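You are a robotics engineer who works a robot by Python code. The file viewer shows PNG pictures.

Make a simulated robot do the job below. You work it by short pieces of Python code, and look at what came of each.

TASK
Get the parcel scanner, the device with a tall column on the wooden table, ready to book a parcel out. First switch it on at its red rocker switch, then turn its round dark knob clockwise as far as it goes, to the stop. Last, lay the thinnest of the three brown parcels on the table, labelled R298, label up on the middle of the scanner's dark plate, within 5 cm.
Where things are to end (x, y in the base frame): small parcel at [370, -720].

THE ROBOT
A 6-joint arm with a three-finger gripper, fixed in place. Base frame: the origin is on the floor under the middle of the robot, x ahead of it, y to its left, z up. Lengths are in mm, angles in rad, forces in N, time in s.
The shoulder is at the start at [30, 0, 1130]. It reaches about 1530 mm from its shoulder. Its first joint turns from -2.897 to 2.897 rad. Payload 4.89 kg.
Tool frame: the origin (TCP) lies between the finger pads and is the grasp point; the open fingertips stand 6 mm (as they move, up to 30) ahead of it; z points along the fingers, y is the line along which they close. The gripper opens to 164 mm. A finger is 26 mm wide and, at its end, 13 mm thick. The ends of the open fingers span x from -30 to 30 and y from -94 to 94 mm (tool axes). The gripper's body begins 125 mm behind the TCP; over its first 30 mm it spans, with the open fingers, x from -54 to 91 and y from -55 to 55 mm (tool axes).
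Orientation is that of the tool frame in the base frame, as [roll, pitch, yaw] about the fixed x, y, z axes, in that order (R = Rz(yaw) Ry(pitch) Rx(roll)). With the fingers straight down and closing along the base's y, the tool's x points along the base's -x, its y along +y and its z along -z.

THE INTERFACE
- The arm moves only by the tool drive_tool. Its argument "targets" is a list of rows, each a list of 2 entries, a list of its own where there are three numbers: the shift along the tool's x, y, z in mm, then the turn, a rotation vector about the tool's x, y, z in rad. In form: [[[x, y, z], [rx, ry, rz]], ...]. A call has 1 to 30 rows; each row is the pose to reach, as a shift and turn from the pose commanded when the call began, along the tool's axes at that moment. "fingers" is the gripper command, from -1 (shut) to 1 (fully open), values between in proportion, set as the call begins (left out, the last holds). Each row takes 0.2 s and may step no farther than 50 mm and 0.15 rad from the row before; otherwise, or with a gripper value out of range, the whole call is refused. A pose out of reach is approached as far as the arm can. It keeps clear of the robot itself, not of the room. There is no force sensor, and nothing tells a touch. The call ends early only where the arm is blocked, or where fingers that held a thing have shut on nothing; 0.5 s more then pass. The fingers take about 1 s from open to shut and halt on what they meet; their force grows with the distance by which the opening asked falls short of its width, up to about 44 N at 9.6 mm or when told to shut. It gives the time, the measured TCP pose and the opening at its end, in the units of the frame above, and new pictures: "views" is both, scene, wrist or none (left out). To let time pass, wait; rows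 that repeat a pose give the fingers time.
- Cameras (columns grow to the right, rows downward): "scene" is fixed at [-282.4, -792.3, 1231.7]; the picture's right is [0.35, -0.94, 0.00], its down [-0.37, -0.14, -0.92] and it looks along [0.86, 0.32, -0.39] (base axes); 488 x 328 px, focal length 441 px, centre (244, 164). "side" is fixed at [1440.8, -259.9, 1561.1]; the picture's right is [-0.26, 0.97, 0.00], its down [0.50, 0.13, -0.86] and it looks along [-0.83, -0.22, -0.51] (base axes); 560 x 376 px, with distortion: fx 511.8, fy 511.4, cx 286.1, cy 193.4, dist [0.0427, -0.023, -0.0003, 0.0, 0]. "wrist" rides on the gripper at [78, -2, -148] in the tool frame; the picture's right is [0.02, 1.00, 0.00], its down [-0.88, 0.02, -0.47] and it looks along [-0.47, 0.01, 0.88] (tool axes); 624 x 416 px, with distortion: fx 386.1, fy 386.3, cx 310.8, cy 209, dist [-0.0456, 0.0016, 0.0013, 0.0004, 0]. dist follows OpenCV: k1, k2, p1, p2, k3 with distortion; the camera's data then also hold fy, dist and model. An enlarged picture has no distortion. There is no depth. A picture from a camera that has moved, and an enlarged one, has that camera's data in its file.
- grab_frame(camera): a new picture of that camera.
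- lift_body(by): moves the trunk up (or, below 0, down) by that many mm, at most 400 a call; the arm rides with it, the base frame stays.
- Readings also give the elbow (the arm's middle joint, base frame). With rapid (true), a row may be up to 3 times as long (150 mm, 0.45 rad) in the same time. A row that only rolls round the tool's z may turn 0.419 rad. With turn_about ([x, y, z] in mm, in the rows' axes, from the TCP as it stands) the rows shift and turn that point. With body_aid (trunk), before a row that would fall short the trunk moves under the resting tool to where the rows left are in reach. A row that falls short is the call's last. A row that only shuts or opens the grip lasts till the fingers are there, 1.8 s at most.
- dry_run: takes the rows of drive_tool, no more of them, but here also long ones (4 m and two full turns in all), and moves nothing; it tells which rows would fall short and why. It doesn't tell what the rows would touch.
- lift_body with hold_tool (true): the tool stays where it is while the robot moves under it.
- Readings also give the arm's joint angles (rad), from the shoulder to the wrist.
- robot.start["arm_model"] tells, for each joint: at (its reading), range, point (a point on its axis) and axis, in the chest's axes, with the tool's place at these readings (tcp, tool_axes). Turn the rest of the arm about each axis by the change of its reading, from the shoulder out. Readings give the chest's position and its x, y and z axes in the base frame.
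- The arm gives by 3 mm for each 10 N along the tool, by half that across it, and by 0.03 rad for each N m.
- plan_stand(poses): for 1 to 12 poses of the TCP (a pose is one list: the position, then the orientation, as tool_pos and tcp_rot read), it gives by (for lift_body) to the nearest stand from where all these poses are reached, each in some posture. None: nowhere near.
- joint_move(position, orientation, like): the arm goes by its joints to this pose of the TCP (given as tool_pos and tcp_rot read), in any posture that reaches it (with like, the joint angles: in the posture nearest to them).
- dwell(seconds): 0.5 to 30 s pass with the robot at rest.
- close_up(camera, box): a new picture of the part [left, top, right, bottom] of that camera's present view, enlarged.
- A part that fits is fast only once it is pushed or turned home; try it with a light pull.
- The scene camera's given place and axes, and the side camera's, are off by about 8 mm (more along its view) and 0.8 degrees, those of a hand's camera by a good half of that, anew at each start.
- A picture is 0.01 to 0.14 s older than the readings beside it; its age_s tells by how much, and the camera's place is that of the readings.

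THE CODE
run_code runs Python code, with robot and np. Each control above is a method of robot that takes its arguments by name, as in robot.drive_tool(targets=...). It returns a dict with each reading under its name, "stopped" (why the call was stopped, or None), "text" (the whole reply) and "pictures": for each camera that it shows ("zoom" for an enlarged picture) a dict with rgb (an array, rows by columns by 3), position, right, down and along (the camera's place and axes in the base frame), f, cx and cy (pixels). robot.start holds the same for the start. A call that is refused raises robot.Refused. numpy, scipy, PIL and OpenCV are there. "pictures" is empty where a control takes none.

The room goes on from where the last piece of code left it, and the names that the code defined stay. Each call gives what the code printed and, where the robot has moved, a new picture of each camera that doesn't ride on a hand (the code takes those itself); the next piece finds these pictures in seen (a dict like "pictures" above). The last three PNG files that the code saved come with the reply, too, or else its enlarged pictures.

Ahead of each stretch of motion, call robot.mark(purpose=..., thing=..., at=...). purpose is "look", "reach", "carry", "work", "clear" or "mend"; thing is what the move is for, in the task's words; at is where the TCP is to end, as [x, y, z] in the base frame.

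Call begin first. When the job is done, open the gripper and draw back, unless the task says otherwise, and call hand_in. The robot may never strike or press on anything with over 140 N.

Request:
begin()

```text
The code runs in /workdir/runs/start0.
time: 0.0
tool_pos: [663.2, -262.3, 1046.3]
tcp_rot: [-3.14, 0.0, 3.142]
opening: 163.5
joint angles: [0.391, 0.29, 0.0, 2.276, 0.0, 1.571, -0.391]
elbow: [187.9, -62.6, 1698.6]
trunk travel left (down, up): [-177.0, 213.0]
chest position: [0.2, 0.8, 1129.4]
chest axes: [[1.0, -0.0004, 0.0], [0.0004, 1.0, 0.0], [0.0, 0.0, 1.0]]
at 0 s; pictures: scene, side
```

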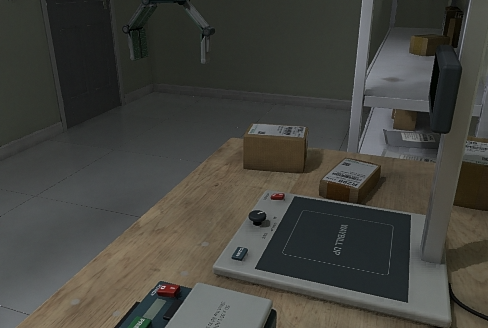

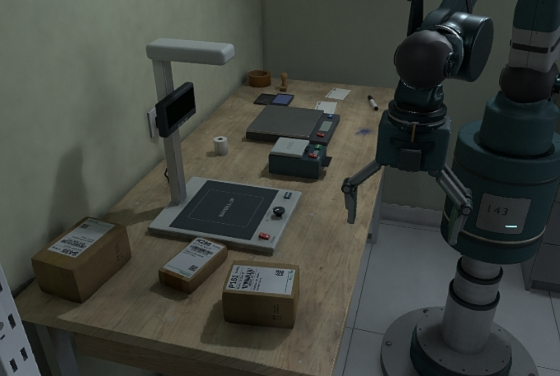

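```python
print(robot.start.keys())
for k,v in robot.start.items():
    if k!='pictures': print(k, v)
for c,p in robot.start['pictures'].items():
    print(c,{k:v for k,v in p.items() if k!='rgb'})
a=robot.close_up(camera='side',box=[140,160,320,280])
b=robot.close_up(camera='scene',box=[200,175,320,275])
c=robot.close_up(camera='side',box=[140,220,260,300])
for r in (a,b,c): print(r['text']); print({k:v for k,v in r['pictures']['zoom'].items() if k!='rgb'}, r['pictures']['zoom']['rgb'].shape)
```

```text
dict_keys(['stopped', 'text', 'time', 'tool_pos', 'tcp_rot', 'opening', 'joint angles', 'elbow', 'trunk travel left (down, up)', 'chest position', 'chest axes', 'pictures', 'arm_model'])
stopped None
text time: 0.0
tool_pos: [663.2, -262.3, 1046.3]
tcp_rot: [-3.14, 0.0, 3.142]
opening: 163.5
joint angles: [0.391, 0.29, 0.0, 2.276, 0.0, 1.571, -0.391]
elbow: [187.9, -62.6, 1698.6]
trunk travel left (down, up): [-177.0, 213.0]
chest position: [0.2, 0.8, 1129.4]
chest axes: [[1.0, -0.0004, 0.0], [0.0004, 1.0, 0.0], [0.0, 0.0, 1.0]]
time 0.0
tool_pos [663.2, -262.3, 1046.3]
tcp_rot [-3.14, 0.0, 3.142]
opening 163.5
joint angles [0.391, 0.29, 0.0, 2.276, 0.0, 1.571, -0.391]
elbow [187.9, -62.6, 1698.6]
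trunk travel left (down, up) [-177.0, 213.0]
chest position [0.2, 0.8, 1129.4]
chest axes [[1.0, -0.0004, 0.0], [0.0004, 1.0, 0.0], [0.0, 0.0, 1.0]]
arm_model {'at': [0.39183, 0.29025, 0.0, 2.27556, 0.0, 1.5708, -0.39148], 'range': [[-2.86234, 2.86234], [-0.90757, 1.46608], [0.0, 0.0], [0.48869, 2.9147], [-2.86234, 2.86234], [-2.00713, 2.00713], [-3.00197, 3.00197]], 'point': [[30.0, 0.0, -178.0], [30.0, 0.0, 0.0], [77.1, -19.4, 170.4], [186.8, -64.8, 568.0], [572.1, -224.0, 213.5], [664.5, -262.1, 213.5], [664.5, -262.2, 148.5]], 'axis': [[0.0, 0.0, -1.0], [0.0, 0.0, 0.0], [0.0, 0.0, 0.0], [0.0, 0.0, 0.0], [0.9242, -0.3818, 0.0], [0.3818, 0.9242, -0.0001], [0.0, -0.0001, -1.0]], 'slides': [False, False, False, False, False, False, False], 'tcp': [664.6, -262.2, -83.5], 'tool_axes': [[-1.0, 0.0004, 0.0], [0.0004, 1.0, -0.0001], [0.0, -0.0001, -1.0]]}
scene {'position': array([-282.4, -792.3, 1231.7]), 'right': array([ 0.3468, -0.9379,  0.    ]), 'down': array([-0.3678, -0.136 , -0.9199]), 'along': array([ 0.8628,  0.319 , -0.3922]), 'f': 440.9, 'cx': 244.0, 'cy': 164.0, 'age_s': 0.026}
wrist {'position': array([ 586.6, -263.7, 1194.2]), 'right': array([-0.0213,  0.9998, -0.001 ]), 'down': array([0.881 , 0.0192, 0.4726]), 'along': array([ 0.4725,  0.0091, -0.8813]), 'f': 386.1, 'cx': 310.8, 'cy': 209.0, 'fy': 386.3, 'dist': array([-0.0456,  0.0016,  0.0013,  0.0004,  0.    ]), 'model': 'radial', 'age_s': 0.041}
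side {'position': array([1440.8, -259.9, 1561.1]), 'right': array([-0.2596,  0.9657,  0.    ]), 'down': array([ 0.4964,  0.1334, -0.8578]), 'along': array([-0.8284, -0.2227, -0.514 ]), 'f': 511.8, 'cx': 286.1, 'cy': 193.4, 'fy': 511.4, 'dist': array([ 0.0427, -0.023 , -0.0003,  0.    ,  0.    ]), 'model': 'radial', 'age_s': 0.037}
3.12 times; it has an f, cx and cy of its own
{'position': array([1440.8, -259.9, 1561.1]), 'right': array([-0.2596,  0.9657,  0.    ]), 'down': array([ 0.4964,  0.1334, -0.8578]), 'along': array([-0.8284, -0.2227, -0.514 ]), 'f': 1596.5, 'cx': 454.2, 'cy': 104.7, 'age_s': 0.037} (375, 560, 3)
3.28 times; it has an f, cx and cy of its own
{'position': array([-282.4, -792.3, 1231.7]), 'right': array([ 0.3468, -0.9379,  0.    ]), 'down': array([-0.3678, -0.136 , -0.9199]), 'along': array([ 0.8628,  0.319 , -0.3922]), 'f': 1446.1, 'cx': 191.5, 'cy': -36.1, 'age_s': 0.026} (328, 488, 3)
4.68 times; it has an f, cx and cy of its own
{'position': array([1440.8, -259.9, 1561.1]), 'right': array([-0.2596,  0.9657,  0.    ]), 'down': array([ 0.4964,  0.1334, -0.8578]), 'along': array([-0.8284, -0.2227, -0.514 ]), 'f': 2396.3, 'cx': 681.8, 'cy': -123.7, 'age_s': 0.037} (375, 560, 3)
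at 0 s; pictures: 002_zoom.png, 003_zoom.png, 004_zoom.png
```

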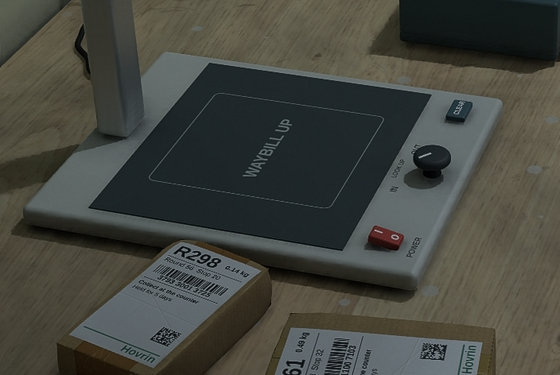

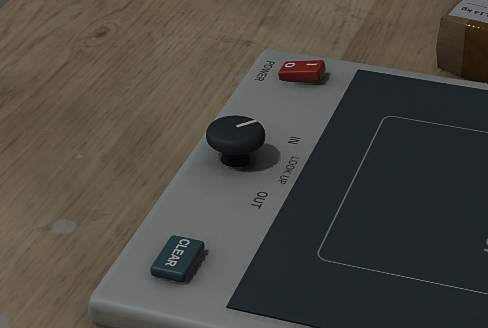

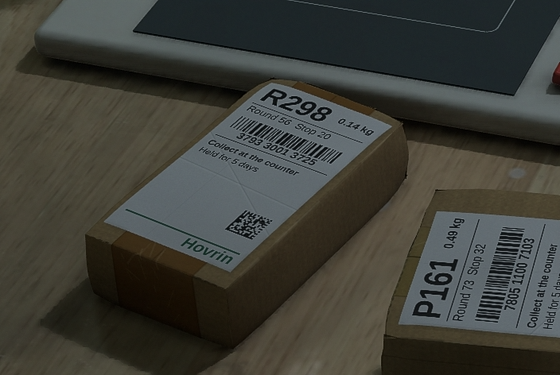

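```python
from PIL import Image, ImageDraw
import cv2
from scipy.spatial.transform import Rotation as Rot
def ray(p,u,v):
    if 'dist' in p:
        K=np.array([[p['f'],0,p['cx']],[0,p.get('fy',p['f']),p['cy']],[0,0,1]])
        x,y=cv2.undistortPoints(np.array([[[u,v]]],float),K,np.array(p['dist'],float))[0,0]
    else:
        x=(u-p['cx'])/p['f']; y=(v-p['cy'])/p.get('fy',p['f'])
    d=p['along']+x*p['right']+y*p['down']
    return np.array(p['position'],float), d/np.linalg.norm(d)
def tri(*obs):
    A=np.zeros((3,3));b=np.zeros(3);rs=[]
    for p,u,v in obs:
        o,d=ray(p,u,v);M=np.eye(3)-np.outer(d,d);A+=M;b+=M@o;rs.append((o,M))
    x=np.linalg.solve(A,b)
    return x.round(1),[round(float(np.linalg.norm(M@(x-o))),1) for o,M in rs]
def onz(p,u,v,z):
    o,d=ray(p,u,v);return (o+d*(z-o[2])/d[2]).round(1)
def proj(p,X):
    d=np.array(X,float)-p['position'];x=d@p['right']/(d@p['along']);y=d@p['down']/(d@p['along'])
    if 'dist' in p:
        k1,k2,p1,p2,k3=p['dist'];r2=x*x+y*y;s=1+k1*r2+k2*r2*r2+k3*r2**3
        x,y=x*s+2*p1*x*y+p2*(r2+2*x*x),y*s+p1*(r2+2*y*y)+2*p2*x*y
    return np.array([p['cx']+p['f']*x,p['cy']+p.get('fy',p['f'])*y])
def show(p,name,s=2,gain=1.5,grid=0,pts=None):
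    im=np.clip(p['rgb'].astype(float)*gain,0,255).astype(np.uint8)
    im=Image.fromarray(im).resize((im.shape[1]*s,im.shape[0]*s),Image.BICUBIC)
    d=ImageDraw.Draw(im)
    if pts is not None:
        for X in pts:
            u,v=(proj(p,X))*s; d.line([u-5,v,u+5,v],fill=(0,255,0)); d.line([u,v-5,u,v+5],fill=(0,255,0))
    im.save(name)
def zoom(cam,box):
    return robot.close_up(camera=cam,box=box)['pictures']['zoom']
Z={}
Z['sdP']=a['pictures']['zoom'];Z['scC']=b['pictures']['zoom'];Z['sdR']=c['pictures']['zoom']
Z['scP']=zoom('scene',[205,150,465,325])
show(Z['sdP'],'a.png');show(Z['scP'],'b.png');show(robot.start['pictures']['wrist'],'c.png')
```

```text
at 0 s; pictures: a.png, b.png, c.png
```

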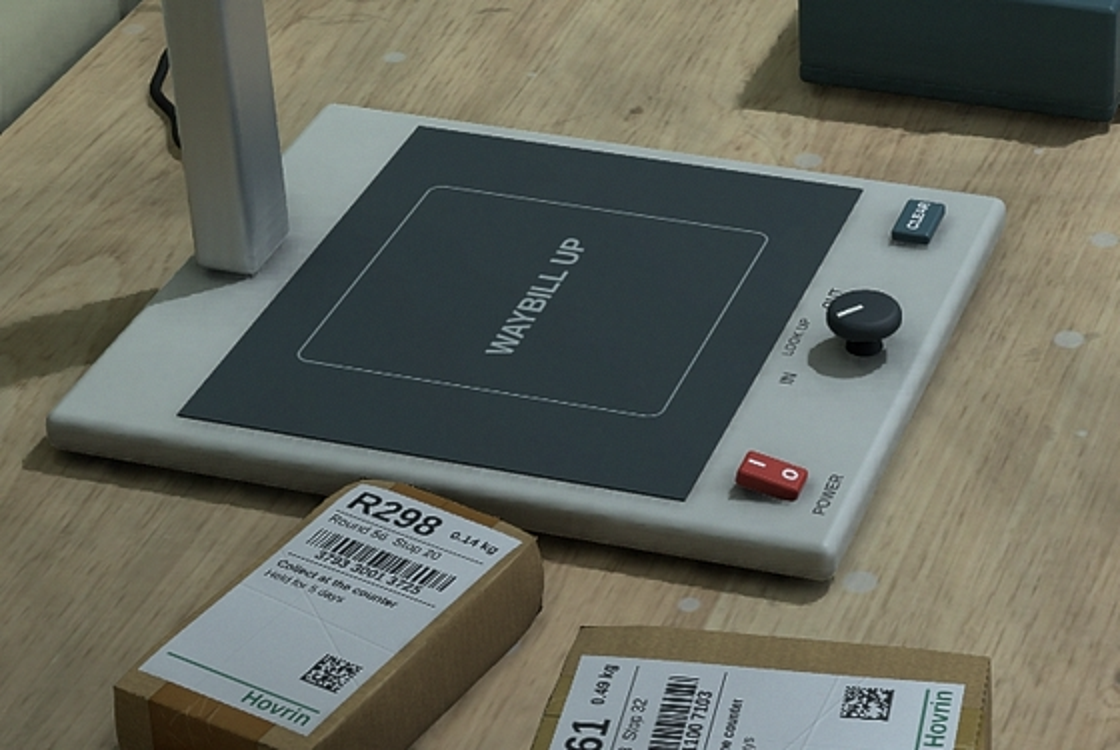

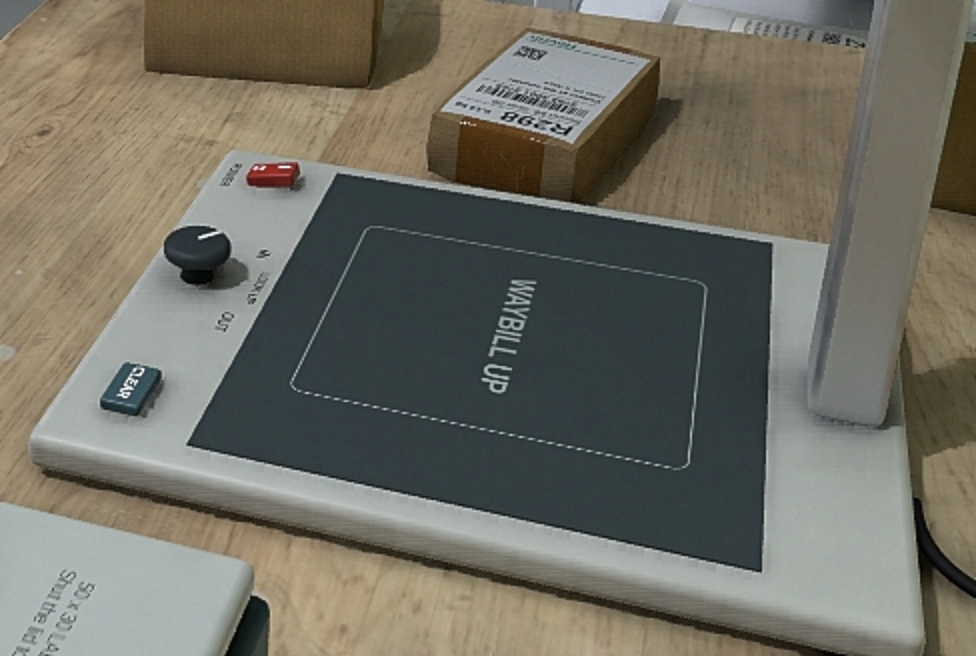

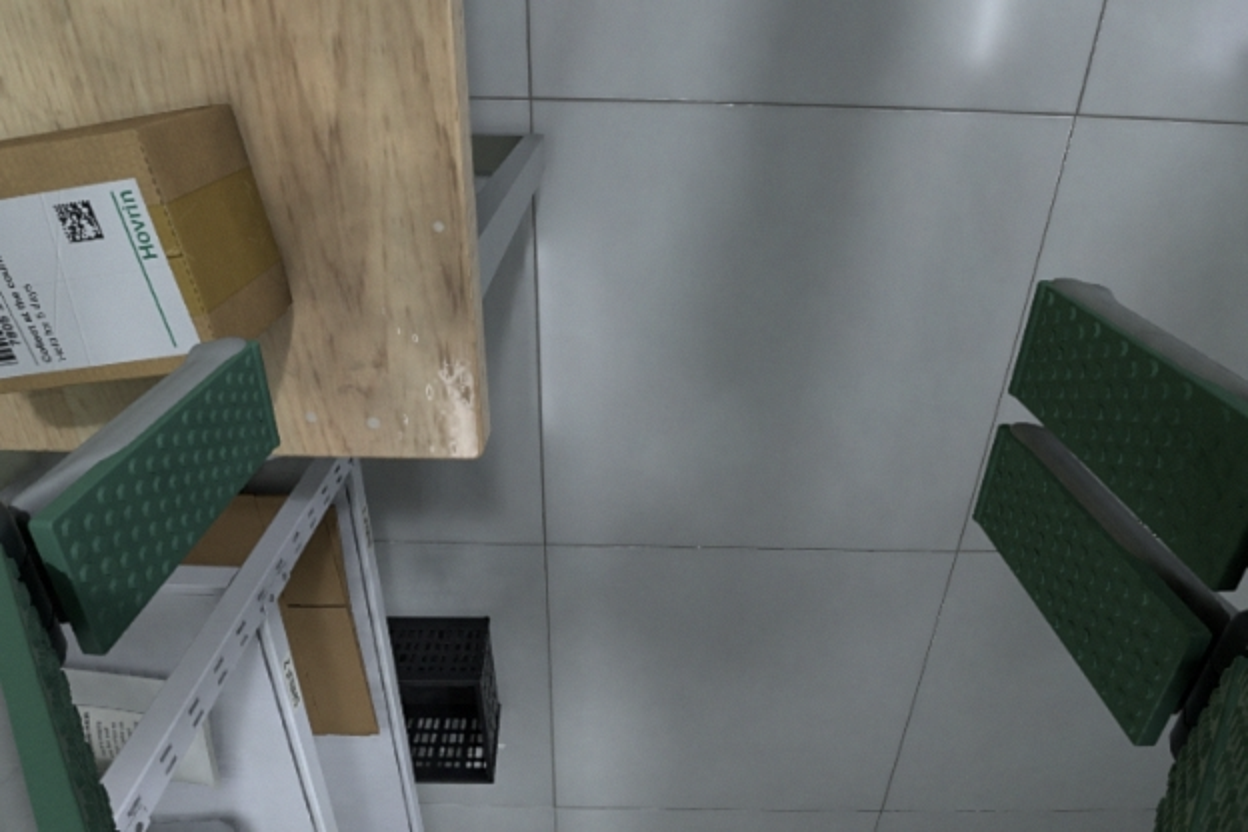

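```python
def T(s1,s2): return tri((Z['sdP'],s1[0]/2,s1[1]/2),(Z['scP'],s2[0]/2,s2[1]/2))
pairs={'mat_sw':((685,500),(336,174)),'mat_clear':((863,189),(187,444)),'mat_farcol':((418,126),(762,572)),'mat_nearcol':((177,415),(773,243)),
'knob':((864,308),(197,241)),'I':((757,463),(284,166)),'O':((790,473),(259,168)),'clear':((919,216),(131,383)),'lab1':((361,484),(569,143)),'lab2':((524,542),(440,110)),'lab3':((310,735),(530,31)),'lab4':((139,669),(648,58))}
for k,(s1,s2) in pairs.items(): print(k,T(s1,s2))
Z['sdS']=zoom('side',[245,222,285,249]);Z['scS']=zoom('scene',[257,184,297,211]);Z['sdK']=zoom('side',[255,195,305,229])
show(Z['sdS'],'a.png');show(Z['scS'],'b.png');show(Z['sdK'],'c.png')
```

```text
mat_sw (array([ 490.1, -610. ,  824.9]), [4.3, 4.3])
mat_clear (array([ 241.3, -609.8,  823. ]), [5.9, 5.9])
mat_farcol (array([ 236.9, -829.4,  824.3]), [6.9, 6.9])
mat_nearcol (array([ 486.7, -829.3,  825.9]), [5.9, 5.9])
knob (array([ 366.7, -572.6,  842.8]), [4.7, 4.7])
I (array([ 472. , -586.1,  834.3]), [4.2, 4.2])
O (array([ 471.1, -572.8,  831.2]), [4.1, 4.1])
clear (array([ 266.6, -576.3,  828.4]), [5.5, 5.5])
lab1 (array([ 533.5, -725.4,  842.2]), [4.1, 4.1])
lab2 (array([ 552.1, -652.3,  841.8]), [4.6, 4.6])
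lab3 (array([ 677.1, -682.9,  844.8]), [5.1, 5.1])
lab4 (array([ 659.3, -755.2,  844.6]), [4.3, 4.3])
at 0 s; pictures: a.png, b.png, c.png
```

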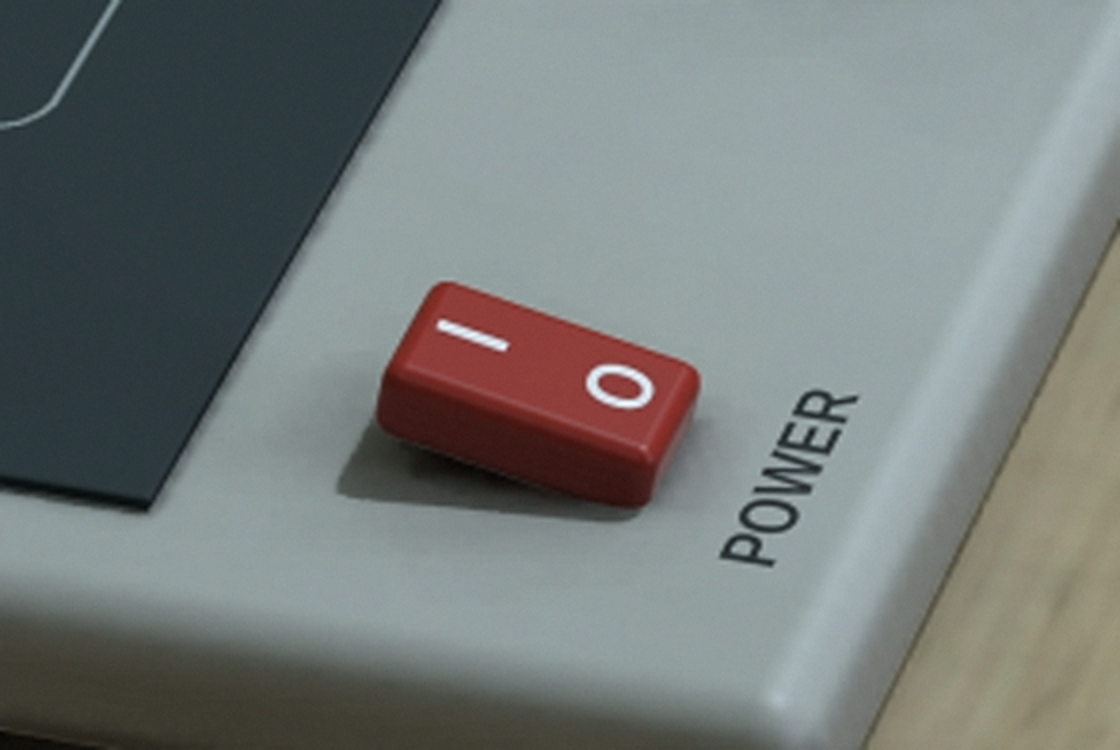

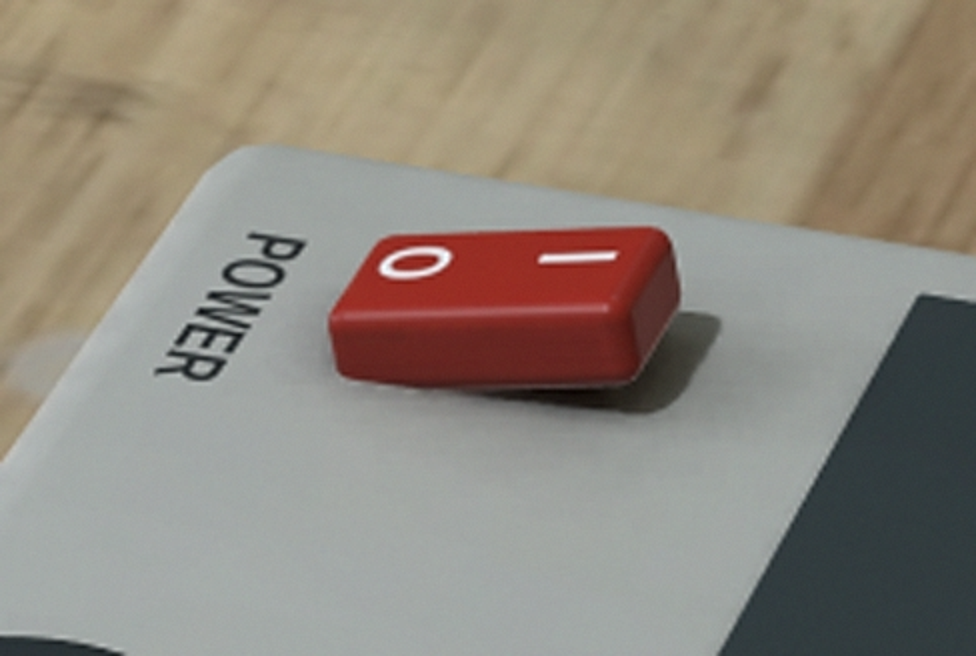

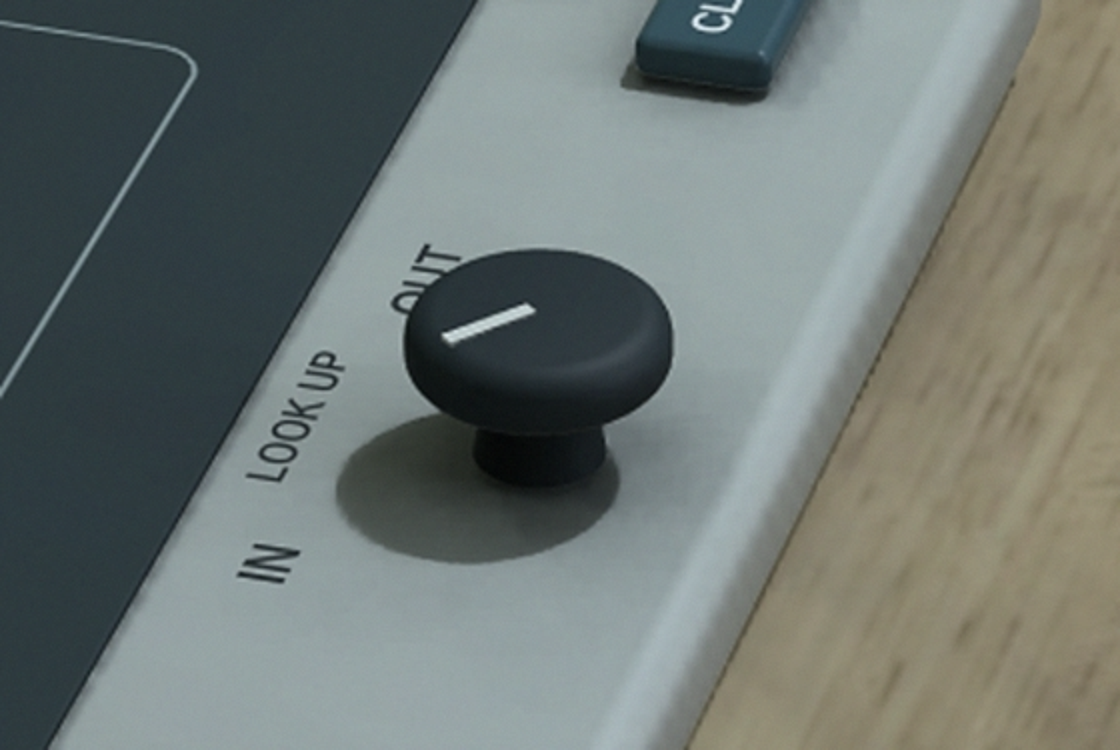

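```python
Z['sdH']=zoom('side',[70,25,340,215]);Z['sdG']=zoom('side',[290,0,560,260]);Z['scG']=zoom('scene',[110,0,230,80])
show(Z['sdH'],'a.png');show(Z['sdG'],'b.png',gain=2);show(Z['scG'],'c.png',gain=2)
```

```text
at 0 s; pictures: a.png, b.png, c.png
```

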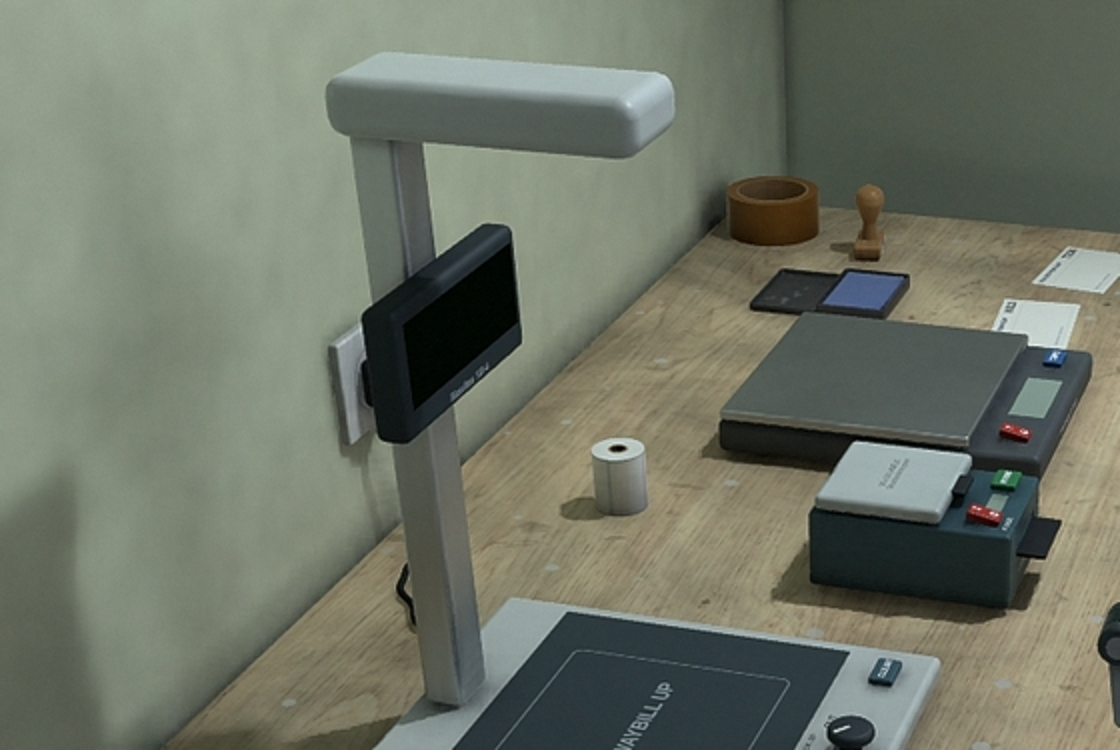

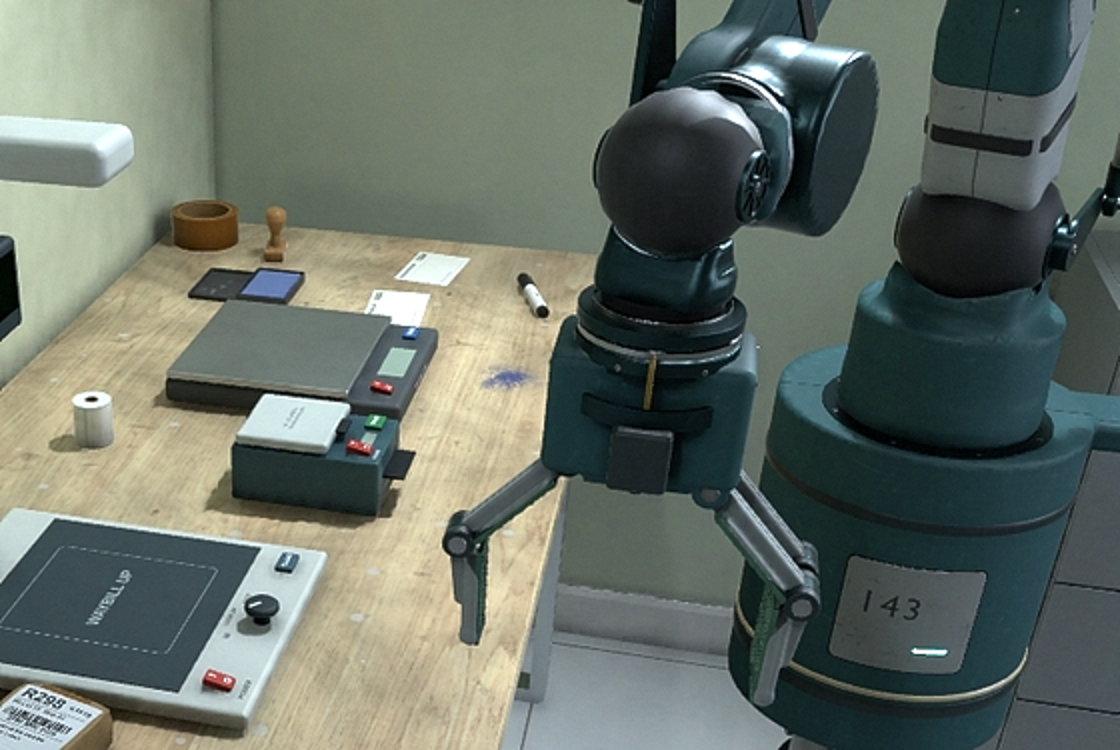

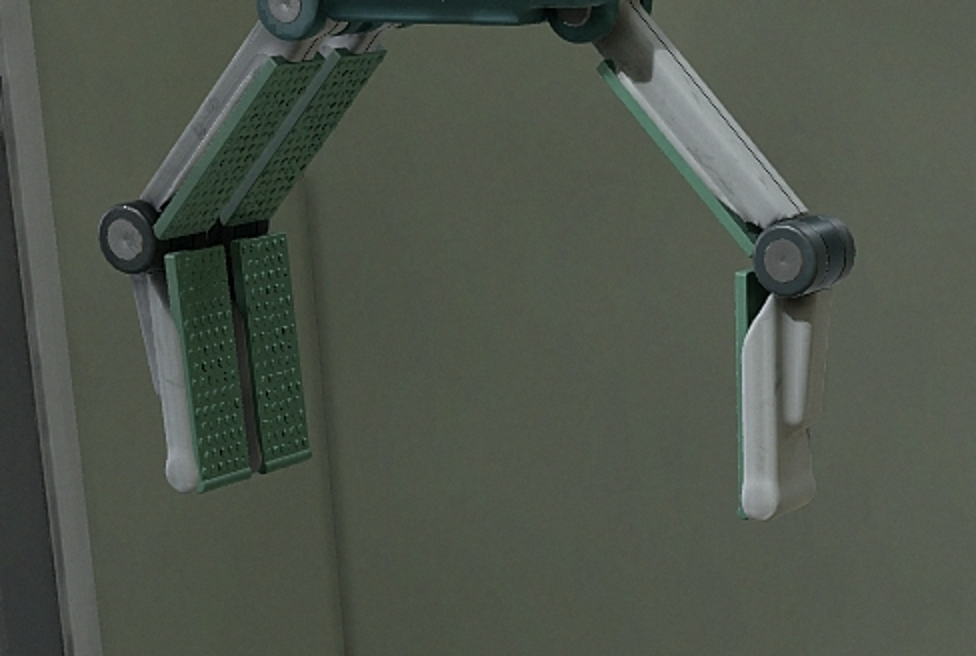

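```python
def onx(p,u,v,x):
    o,d=ray(p,u,v);return (o+d*(x-o[0])/d[0]).round(1)
p=Z['sdH']
for n,(u,v) in {'colfront_near':(462,708),'colback_near':(427,699),'colfront_far':(485,678),'mat_far':(570,613),'mat_clear':(849,652)}.items(): print(n,onz(p,u/2,v/2,824))
for n,(u,v,x) in {'head_bottom_front_near':(630,158,398),'head_top_front_near':(630,103,398),'head_top_back_near':(330,82,398),'head_top_front_far':(672,75,328),'head_bot_back':(335,135,398),'col top back':(352,138,385),'col top front':(397,141,385),
 'scr_bot_near':(410,442,455),'scr_top_near':(388,310,455),'scr_top_far':(510,226,275),'scr_bot_far':(522,342,275)}.items(): print(n,onx(p,u/2,v/2,x))
p=Z['sdG']
for n,(u,v,x) in {'ball c':(678,170,664),'ball l':(596,170,664),'ball top':(678,87,664),'tipL':(480,643,676),'body l':(545,420,700),'body r':(752,420,700)}.items(): print(n,onx(p,u/2,v/2,x))
print(proj(p,[664.5,-262,1343])*2)
```

```text
colfront_near [ 381.5 -839.2  824. ]
colback_near [ 377.1 -867.4  824. ]
colfront_far [ 341.1 -840.6  824. ]
mat_far [ 239.6 -818.8  824. ]
mat_clear [ 240.6 -604.6  824. ]
head_bottom_front_near [ 398.  -684.  1221.6]
head_top_front_near [ 398.  -681.9 1252.5]
head_top_back_near [ 398.  -864.2 1251.3]
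head_top_front_far [ 328.  -683.1 1249.9]
head_bot_back [ 398.  -865.8 1220.8]
col top back [ 385.  -862.5 1215.6]
col top front [ 385.  -833.6 1216. ]
scr_bot_near [ 455.  -811.3 1058.4]
scr_top_near [ 455.  -814.4 1140.3]
scr_top_far [ 275.  -820.1 1130.2]
scr_bot_far [ 275.  -819.5 1050.5]
ball c [ 664.  -259.9 1341.9]
ball l [ 664.  -300.9 1338.8]
ball top [ 664.  -265.4 1383. ]
tipL [ 676.  -339.1 1044.7]
body l [ 700.  -311.5 1211.4]
body r [ 700.  -205.2 1224.7]
[674.02898699 167.83636903]
at 0 s; pictures: none, as the robot has not moved
```

```python
from scipy.spatial.transform import Slerp
R0=np.array([[-1,0,0],[0,1,0],[0,0,-1.]])
def Rt(yaw,tilt=0):  # yaw about base z (deg); tilt leans the wrist toward the tool's +x
    return Rot.from_euler('z',yaw,degrees=True).as_matrix()@Rot.from_euler('y',-tilt,degrees=True).as_matrix()@R0
cmd={'p':np.array([663.8,-262.1,1046.2]),'R':R0.copy()}
LOG=[]
def plan(wps,step=42,astep=0.12,blend=0,nmin=2,ramp=2.0):
    P=[cmd['p']]+[np.array(w[0],float) for w in wps];Rs=[cmd['R']]+[w[1] for w in wps]
    L=[max(np.linalg.norm(P[i+1]-P[i])/step,Rot.from_matrix(Rs[i].T@Rs[i+1]).magnitude()/astep,1e-3) for i in range(len(wps))]
    S=np.r_[0,np.cumsum(L)];sl=Slerp(S,Rot.from_matrix(Rs));P=np.array(P)
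    lin=lambda s:np.array([np.interp(s,S,P[:,k]) for k in range(3)]).T
    n=max(nmin,int(np.ceil(S[-1]+ramp)))
    v=np.array([min(1,(i+.7)/(ramp+.5),(n-i-.3)/(ramp+.5)) for i in range(n)]);ss=np.clip(np.cumsum(v)/v.sum()*S[-1],0,S[-1])
    out=[]
    for s in ss:
        w=min(blend,s,S[-1]-s);q=np.clip(np.linspace(s-w,s+w,21),0,S[-1])
        out.append((lin(q).mean(0),sl(q).mean().as_matrix()))
    return out
def rows(poses):
    return [[(cmd['R'].T@(p-cmd['p'])).tolist(),Rot.from_matrix(cmd['R'].T@R).as_rotvec().tolist()] for p,R in poses]
def go(poses,fingers=None,views='wrist'):
    kw={}
    if fingers is not None: kw['fingers']=fingers
    if views: kw['views']=views
    r=robot.drive_tool(targets=rows(poses),**kw)
    cmd['p'],cmd['R']=poses[-1][0].copy(),poses[-1][1].copy()
    LOG.append((r,cmd['p'].copy(),cmd['R'].copy()))
    print(r['text']);print('stopped',r['stopped'],'cmd',cmd['p'].round(1))
    return r
print(Rt(0,20).round(2))
ps=plan([([497,-578,945],R0),([489,-595,905],R0)],blend=1.0)
for p_,_ in ps: print(p_.round())
print(robot.dry_run(targets=rows(ps))['text'])
robot.mark(purpose='reach',thing='red rocker switch',at=[489,-595,905])
r1=go(ps,fingers=-1)
W1=r1['pictures']['wrist']
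Z['sd1']=zoom('side',[220,190,310,250]);Z['sc1']=zoom('scene',[232,148,322,208])
show(W1,'a.png');show(Z['sd1'],'b.png',gain=1.8);show(Z['sc1'],'c.png',gain=1.8)
```

```text
[[-0.94  0.    0.34]
 [ 0.    1.    0.  ]
 [-0.34  0.   -0.94]]
[ 659. -272. 1043.]
[ 646. -296. 1035.]
[ 627. -332. 1024.]
[ 608. -368. 1012.]
[ 589. -403. 1001.]
[ 570. -439.  990.]
[ 552. -474.  978.]
[ 533. -510.  967.]
[ 514. -546.  955.]
[ 499. -576.  936.]
[ 491. -590.  916.]
[ 489. -595.  905.]
every row is in reach
time: 3.0
tool_pos: [490.5, -594.6, 904.4]
tcp_rot: [3.14, 0.003, -3.141]
opening: 0.0
joint angles: [0.915, 0.56, 0.0, 2.477, 0.003, 1.571, -0.915]
elbow: [221.1, -250.6, 1631.1]
joints allow a turn about the tool's z of: [3.84, -2.094]
trunk travel left (down, up): [-177.0, 213.0]
chest position: [0.2, 0.8, 1129.4]
chest axes: [[1.0, -0.0001, 0.0], [0.0001, 1.0, 0.0], [0.0, 0.0, 1.0]]
stopped None cmd [ 489. -595.  905.]
at 3 s; pictures: scene, side, a.png, b.png, c.png
```

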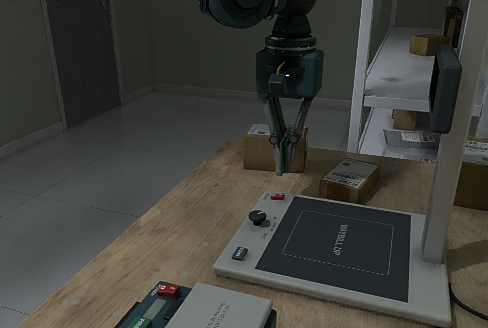

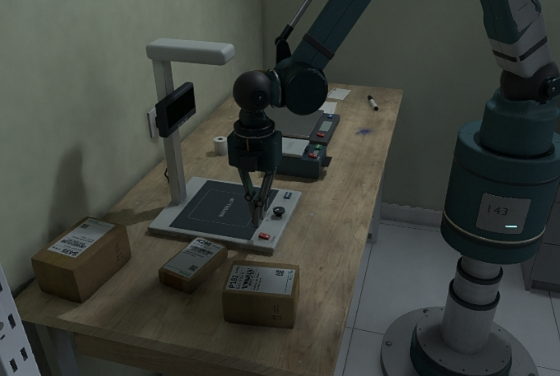

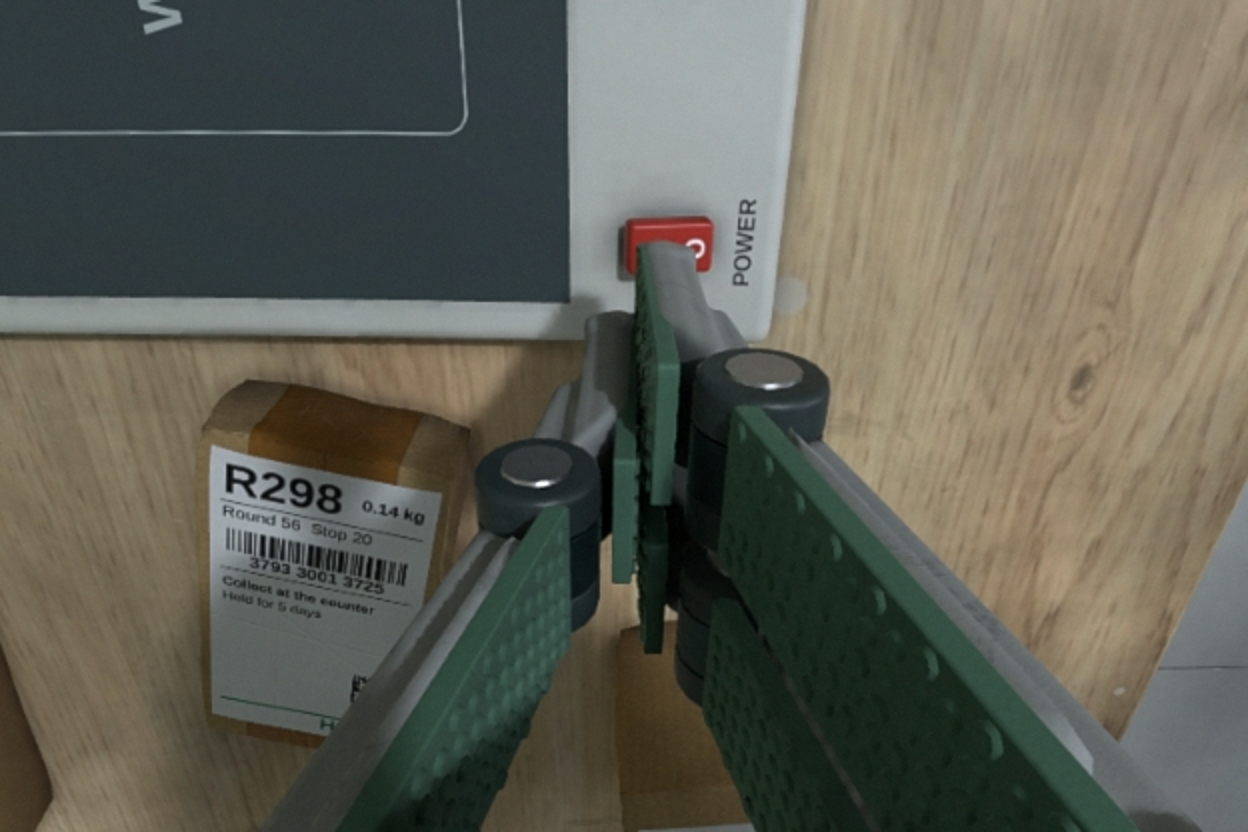

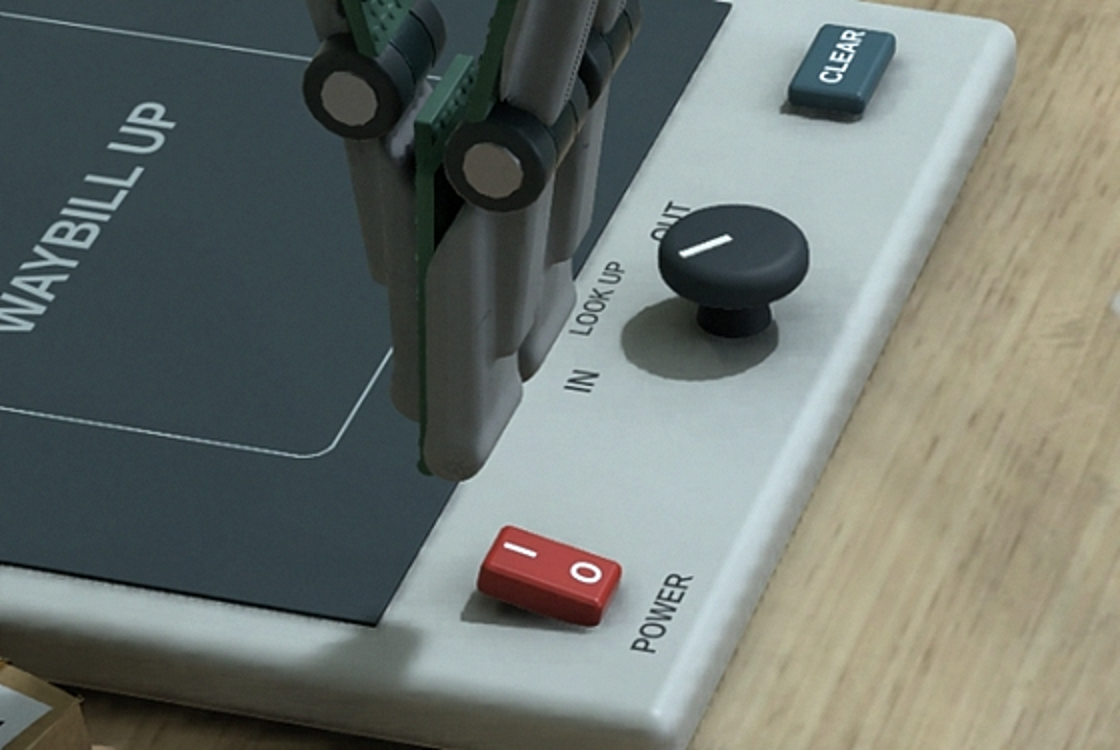

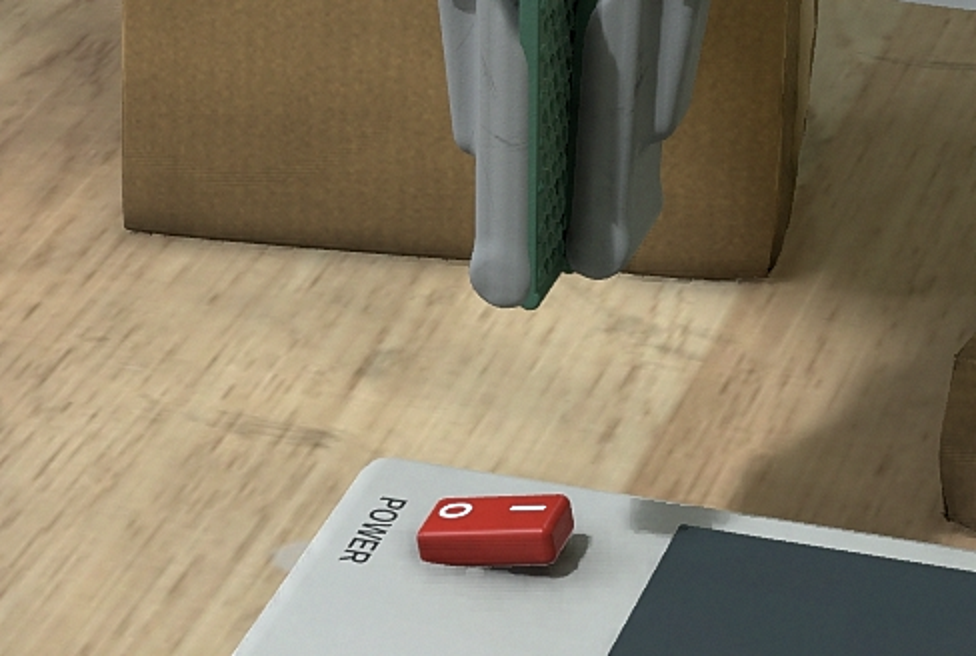

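```python
Z['w1']=zoom('wrist',[222,80,432,220]);Z['sc1b']=zoom('scene',[225,110,345,190]);Z['sd1b']=zoom('side',[190,245,340,345])
show(Z['w1'],'a.png',gain=1.3);show(Z['sc1b'],'b.png',gain=1.8);show(Z['sd1b'],'c.png',gain=1.8)
```

```text
at 3 s; pictures: a.png, b.png, c.png
```

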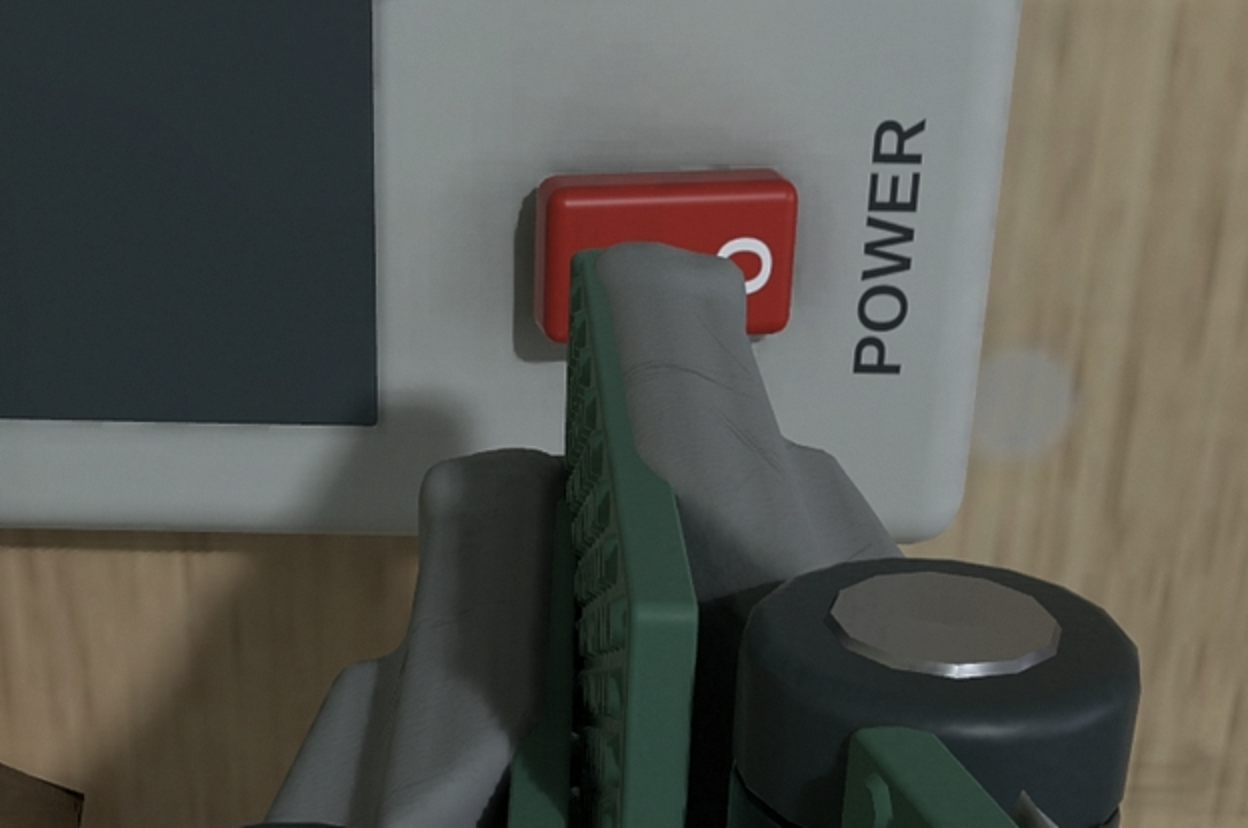

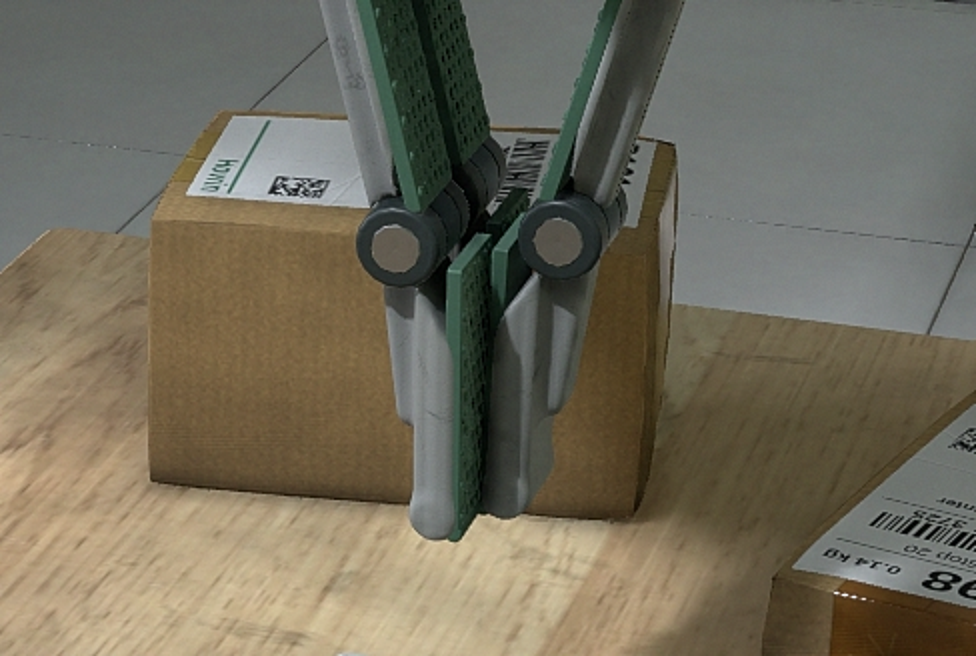

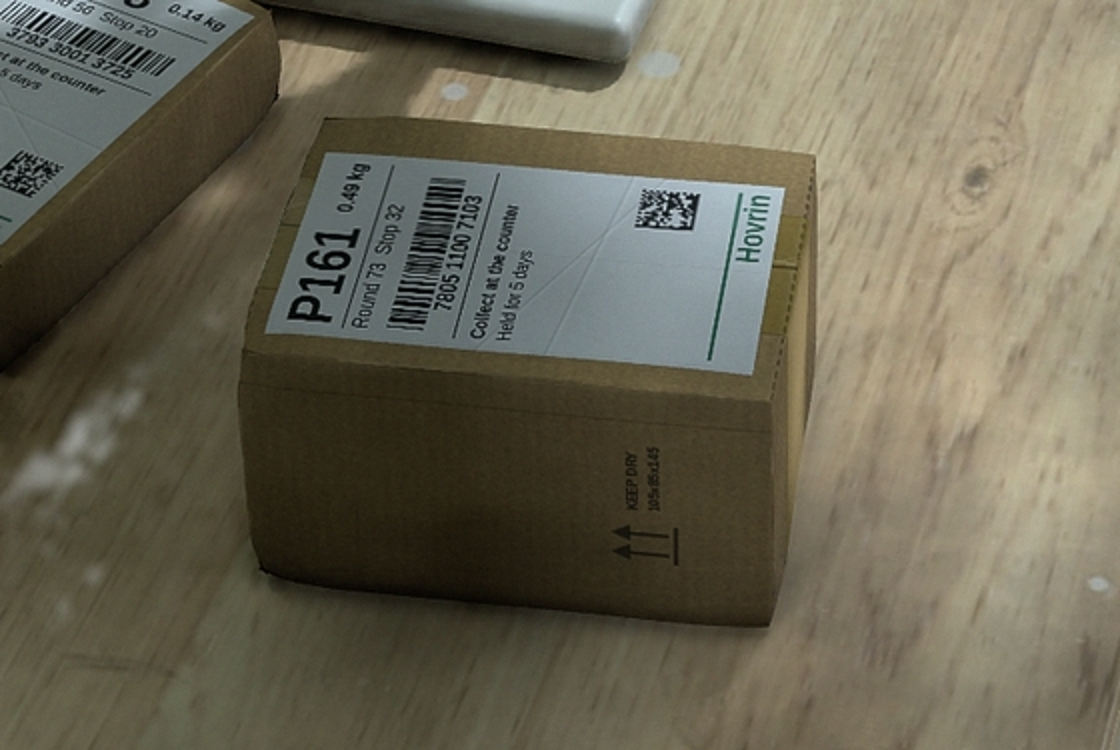

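```python
from scipy.optimize import least_squares
Z['w0']=robot.start['pictures']['wrist'];Z['w1f']=W1
def pose(r): return np.array(r['tool_pos']),Rot.from_euler('xyz',r['tcp_rot']).as_matrix()
POSE={0:pose(robot.start),1:pose(r1)}
PIDX={'w0':0,'w1':1,'w1f':1}
OBS={k:[('sdP',*s1),('scP',*s2)] for k,(s1,s2) in pairs.items()}
del OBS['knob'],OBS['clear']
OBS['mat_sw']=[('sdS',150,511),('scS',921,295),('w1',377,424)]
OBS['O']=[('sdS',620,386),('scS',415,262),('w1',742,266)]
OBS['I']=[('sdS',472,335),('scS',577,257)]
OBS['Pfoot']=[('sdS',773,566),('scS',249,235),('w1',900,373)]
OBS['Rfoot']=[('sdS',858,395),('scS',155,374),('w1',926,119)]
OBS['lab1']+=[('w1f',212,446)];OBS['lab2']+=[('w1f',442,493),('sc1b',792,568)];OBS['lab4']+=[('w1f',212,713)]
OBS['dot1']=[('sd1b',660,65),('w1',1018,402)]
OBS['knot']=[('sd1b',978,180),('w1f',1082,380)]
OBS['dot2']=[('sd1b',1099,584),('w1f',1119,691),('w0',438,227)]
OBS['pl1']=[('sd1b',786,187),('sc1b',187,194),('w0',135,178)]
OBS['pl2']=[('sd1b',752,375),('sc1b',234,116)]
OBS['qr']=[('sd1b',667,210),('sc1b',299,186),('w0',79,221)]
OBS['mark']=[('sdK',489,323),('scC',247*2,124*2)]
# hand points: (picture, pose index, u, v, function of shape parameters)
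G0={'zt':(29,2),'xd':(29.5,1.5),'yd':(14,5),'zd':(-45,10),'xt':(12.5,1.5),'xp':(29.5,.7),'yo':(0,.5)}
HOBS=[('w1',1,583,253,lambda g:[g['xp'],1.3+g['yo'],g['zt']-1]),('sc1',1,531,306,lambda g:[g['xp'],1.3+g['yo'],g['zt']-1]),('sd1',1,424,470,lambda g:[-g['xp'],1.3+g['yo'],g['zt']-1]),
('w1',1,945,620,lambda g:[g['xd'],g['yd']+g['yo'],g['zd']]),('sc1b',1,395,249,lambda g:[g['xd'],g['yd']+g['yo'],g['zd']]),('sd1',1,492,165,lambda g:[-g['xd'],g['yd']+g['yo'],g['zd']]),
('w1f',1,536,465,lambda g:[g['xd']-17,-g['yd']+g['yo'],g['zd']]),('sc1b',1,558,241,lambda g:[g['xd']-17,-g['yd']+g['yo'],g['zd']]),('sd1',1,349,97,lambda g:[17-g['xd'],-g['yd']+g['yo'],g['zd']])]
FLAT=[['mat_sw','mat_clear','mat_farcol','mat_nearcol'],['dot1','knot','dot2']]
def corr(name,c,dp=None):
    p=dict(Z[name])
    if name[0]=='w':
        R=POSE[PIDX[name]][1];t=R@c[12:15];w=R@c[15:18]
        if dp is not None and PIDX[name] in dp: t=t+dp[PIDX[name]][:3];w=w+dp[PIDX[name]][3:]
    else:
        i=0 if name[:2]=='sd' else 6;t=c[i:i+3];w=c[i+3:i+6]
    Q=Rot.from_rotvec(w).as_matrix();p['position']=p['position']+t
    for k in('right','down','along'):p[k]=Q@p[k]
    return p
def BA(verbose=True):
    global CC,PT,GG,DP
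    names=list(OBS);gk=list(G0);pk=list(POSE)
    x0=np.r_[np.zeros(18),np.zeros(6*len(pk)),[G0[k][0] for k in gk],np.concatenate([tri(*[(Z[n],u/2,v/2) for n,u,v in OBS[k]])[0] for k in names])]
    def un(x):
        i=18+6*len(pk);return x[:18],dict(zip(pk,x[18:i].reshape(-1,6))),dict(zip(gk,x[i:i+len(gk)])),dict(zip(names,x[i+len(gk):].reshape(-1,3)))
    def res(x,pr=False):
        c,dp,g,P=un(x);C={};r=[]
        def e(k,n,X,u,v):
            if n not in C:C[n]=corr(n,c,dp)
            d=proj(C[n],X)*2-[u,v];r.extend(d/2)
            if pr and np.abs(d).max()>3:print('  res',k,n,d.round(1))
        for k in names:
            for n,u,v in OBS[k]: e(k,n,P[k],u,v)
        for n,i,u,v,f in HOBS: e('hand',n,POSE[i][0]+dp[i][:3]+POSE[i][1]@np.array(f(g)),u,v)
        r.extend(c/np.array(([8]*3+[.012]*3)*2+[4]*3+[.007]*3))
        for k in pk:r.extend(dp[k]/np.array([.7]*3+[.002]*3))
        r.extend([(g[k]-G0[k][0])/G0[k][1] for k in gk])
        for F in FLAT:
            z=np.array([P[k][2] for k in F]);r.extend((z-z.mean())/.4)
        return np.array(r)
    s=least_squares(res,x0,x_scale='jac',loss='soft_l1',f_scale=2);res(s.x,True);CC,DP,GG,PT=un(s.x)
    sd=un(np.sqrt(np.diag(np.linalg.inv(s.jac.T@s.jac))))
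    print('cost',s.cost,CC.round(3),{k:round(v,1) for k,v in GG.items()})
    if verbose:
        for k in names:print(k,PT[k].round(1),sd[3][k].round(1))
np.set_printoptions(suppress=True)
BA()
```

```text
res hand w1 [ 5.9 -0.2]
cost 18.318972025413984 [14.496  4.402  4.163  0.001  0.     0.009  6.466  1.564 -0.161  0.008
  0.009 -0.005 -3.77  -2.177  2.364 -0.001  0.001  0.003] {'zt': np.float64(28.6), 'xd': np.float64(30.7), 'yd': np.float64(17.0), 'zd': np.float64(-43.3), 'xt': np.float64(12.5), 'xp': np.float64(29.3), 'yo': np.float64(0.0)}
mat_sw [ 496.3 -613.1  819.1] [0.8 0.9 2. ]
mat_clear [ 245.7 -613.2  819.3] [1.8 1.4 2. ]
mat_farcol [ 244.1 -833.6  819. ] [2.  1.7 2. ]
mat_nearcol [ 494.6 -833.6  819. ] [1.7 1.6 2. ]
I [ 476.1 -589.4  828.7] [0.8 0.9 2. ]
O [ 476.3 -575.7  825.9] [0.8 0.9 2. ]
lab1 [ 540.4 -729.3  835.7] [1.2 1.2 2.1]
lab2 [ 557.6 -656.   835.2] [1.1 1.  2. ]
lab3 [ 683.4 -686.1  836.8] [1.7 1.5 2.3]
lab4 [ 666.1 -759.7  836.1] [1.5 1.4 2.1]
Pfoot [ 489.4 -557.5  819. ] [0.8 0.9 2. ]
Rfoot [ 462.9 -557.6  819.2] [0.8 0.9 2. ]
dot1 [ 499.9 -539.6  797.9] [0.8 0.9 2.1]
knot [ 530.  -427.2  798. ] [1.1 1.2 2.1]
dot2 [ 691.  -358.6  798.1] [1.3 1.4 2.1]
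pl1 [ 650.6 -459.   883.3] [1.1 1.1 2. ]
pl2 [ 725.7 -448.2  882.4] [1.5 1.3 2.1]
qr [ 668.3 -487.9  882.9] [1.2 1.1 2. ]
mark [ 376.  -580.5  840. ] [1.1 1.  2. ]
at 3 s; pictures: none, as the robot has not moved
```

```python
robot.mark(purpose='work',thing='red rocker switch',at=[492.4,-598.8,852.5])
ps=[(np.array(q),R0) for q in ([490.3,-596.5,896],[491.9,-598.2,881],[492.4,-598.8,868],[492.4,-598.8,860],[492.4,-598.8,855.5],[492.4,-598.8,852.5])]
r2=go(ps)
Z['w2f']=r2['pictures']['wrist']
Z['sd2']=zoom('side',[130,70,310,260]);Z['sc2']=zoom('scene',[247,170,307,210])
show(Z['w2f'],'a.png');show(Z['sd2'],'b.png',gain=1.8);show(Z['sc2'],'c.png',gain=1.8)
```

```text
time: 4.5
tool_pos: [494.5, -602.0, 853.8]
tcp_rot: [-3.137, 0.003, -3.139]
opening: 0.0
joint angles: [0.915, 0.639, 0.0, 2.552, -0.002, 1.567, -0.916]
elbow: [248.9, -281.1, 1604.1]
joints allow a turn about the tool's z of: [3.84, -2.094]
trunk travel left (down, up): [-177.0, 213.0]
chest position: [0.2, 0.6, 1129.5]
chest axes: [[1.0, 0.0, 0.0], [0.0, 1.0, 0.0002], [0.0, -0.0002, 1.0]]
stopped None cmd [ 492.4 -598.8  852.5]
at 5 s; pictures: scene, side, a.png, b.png, c.png
```

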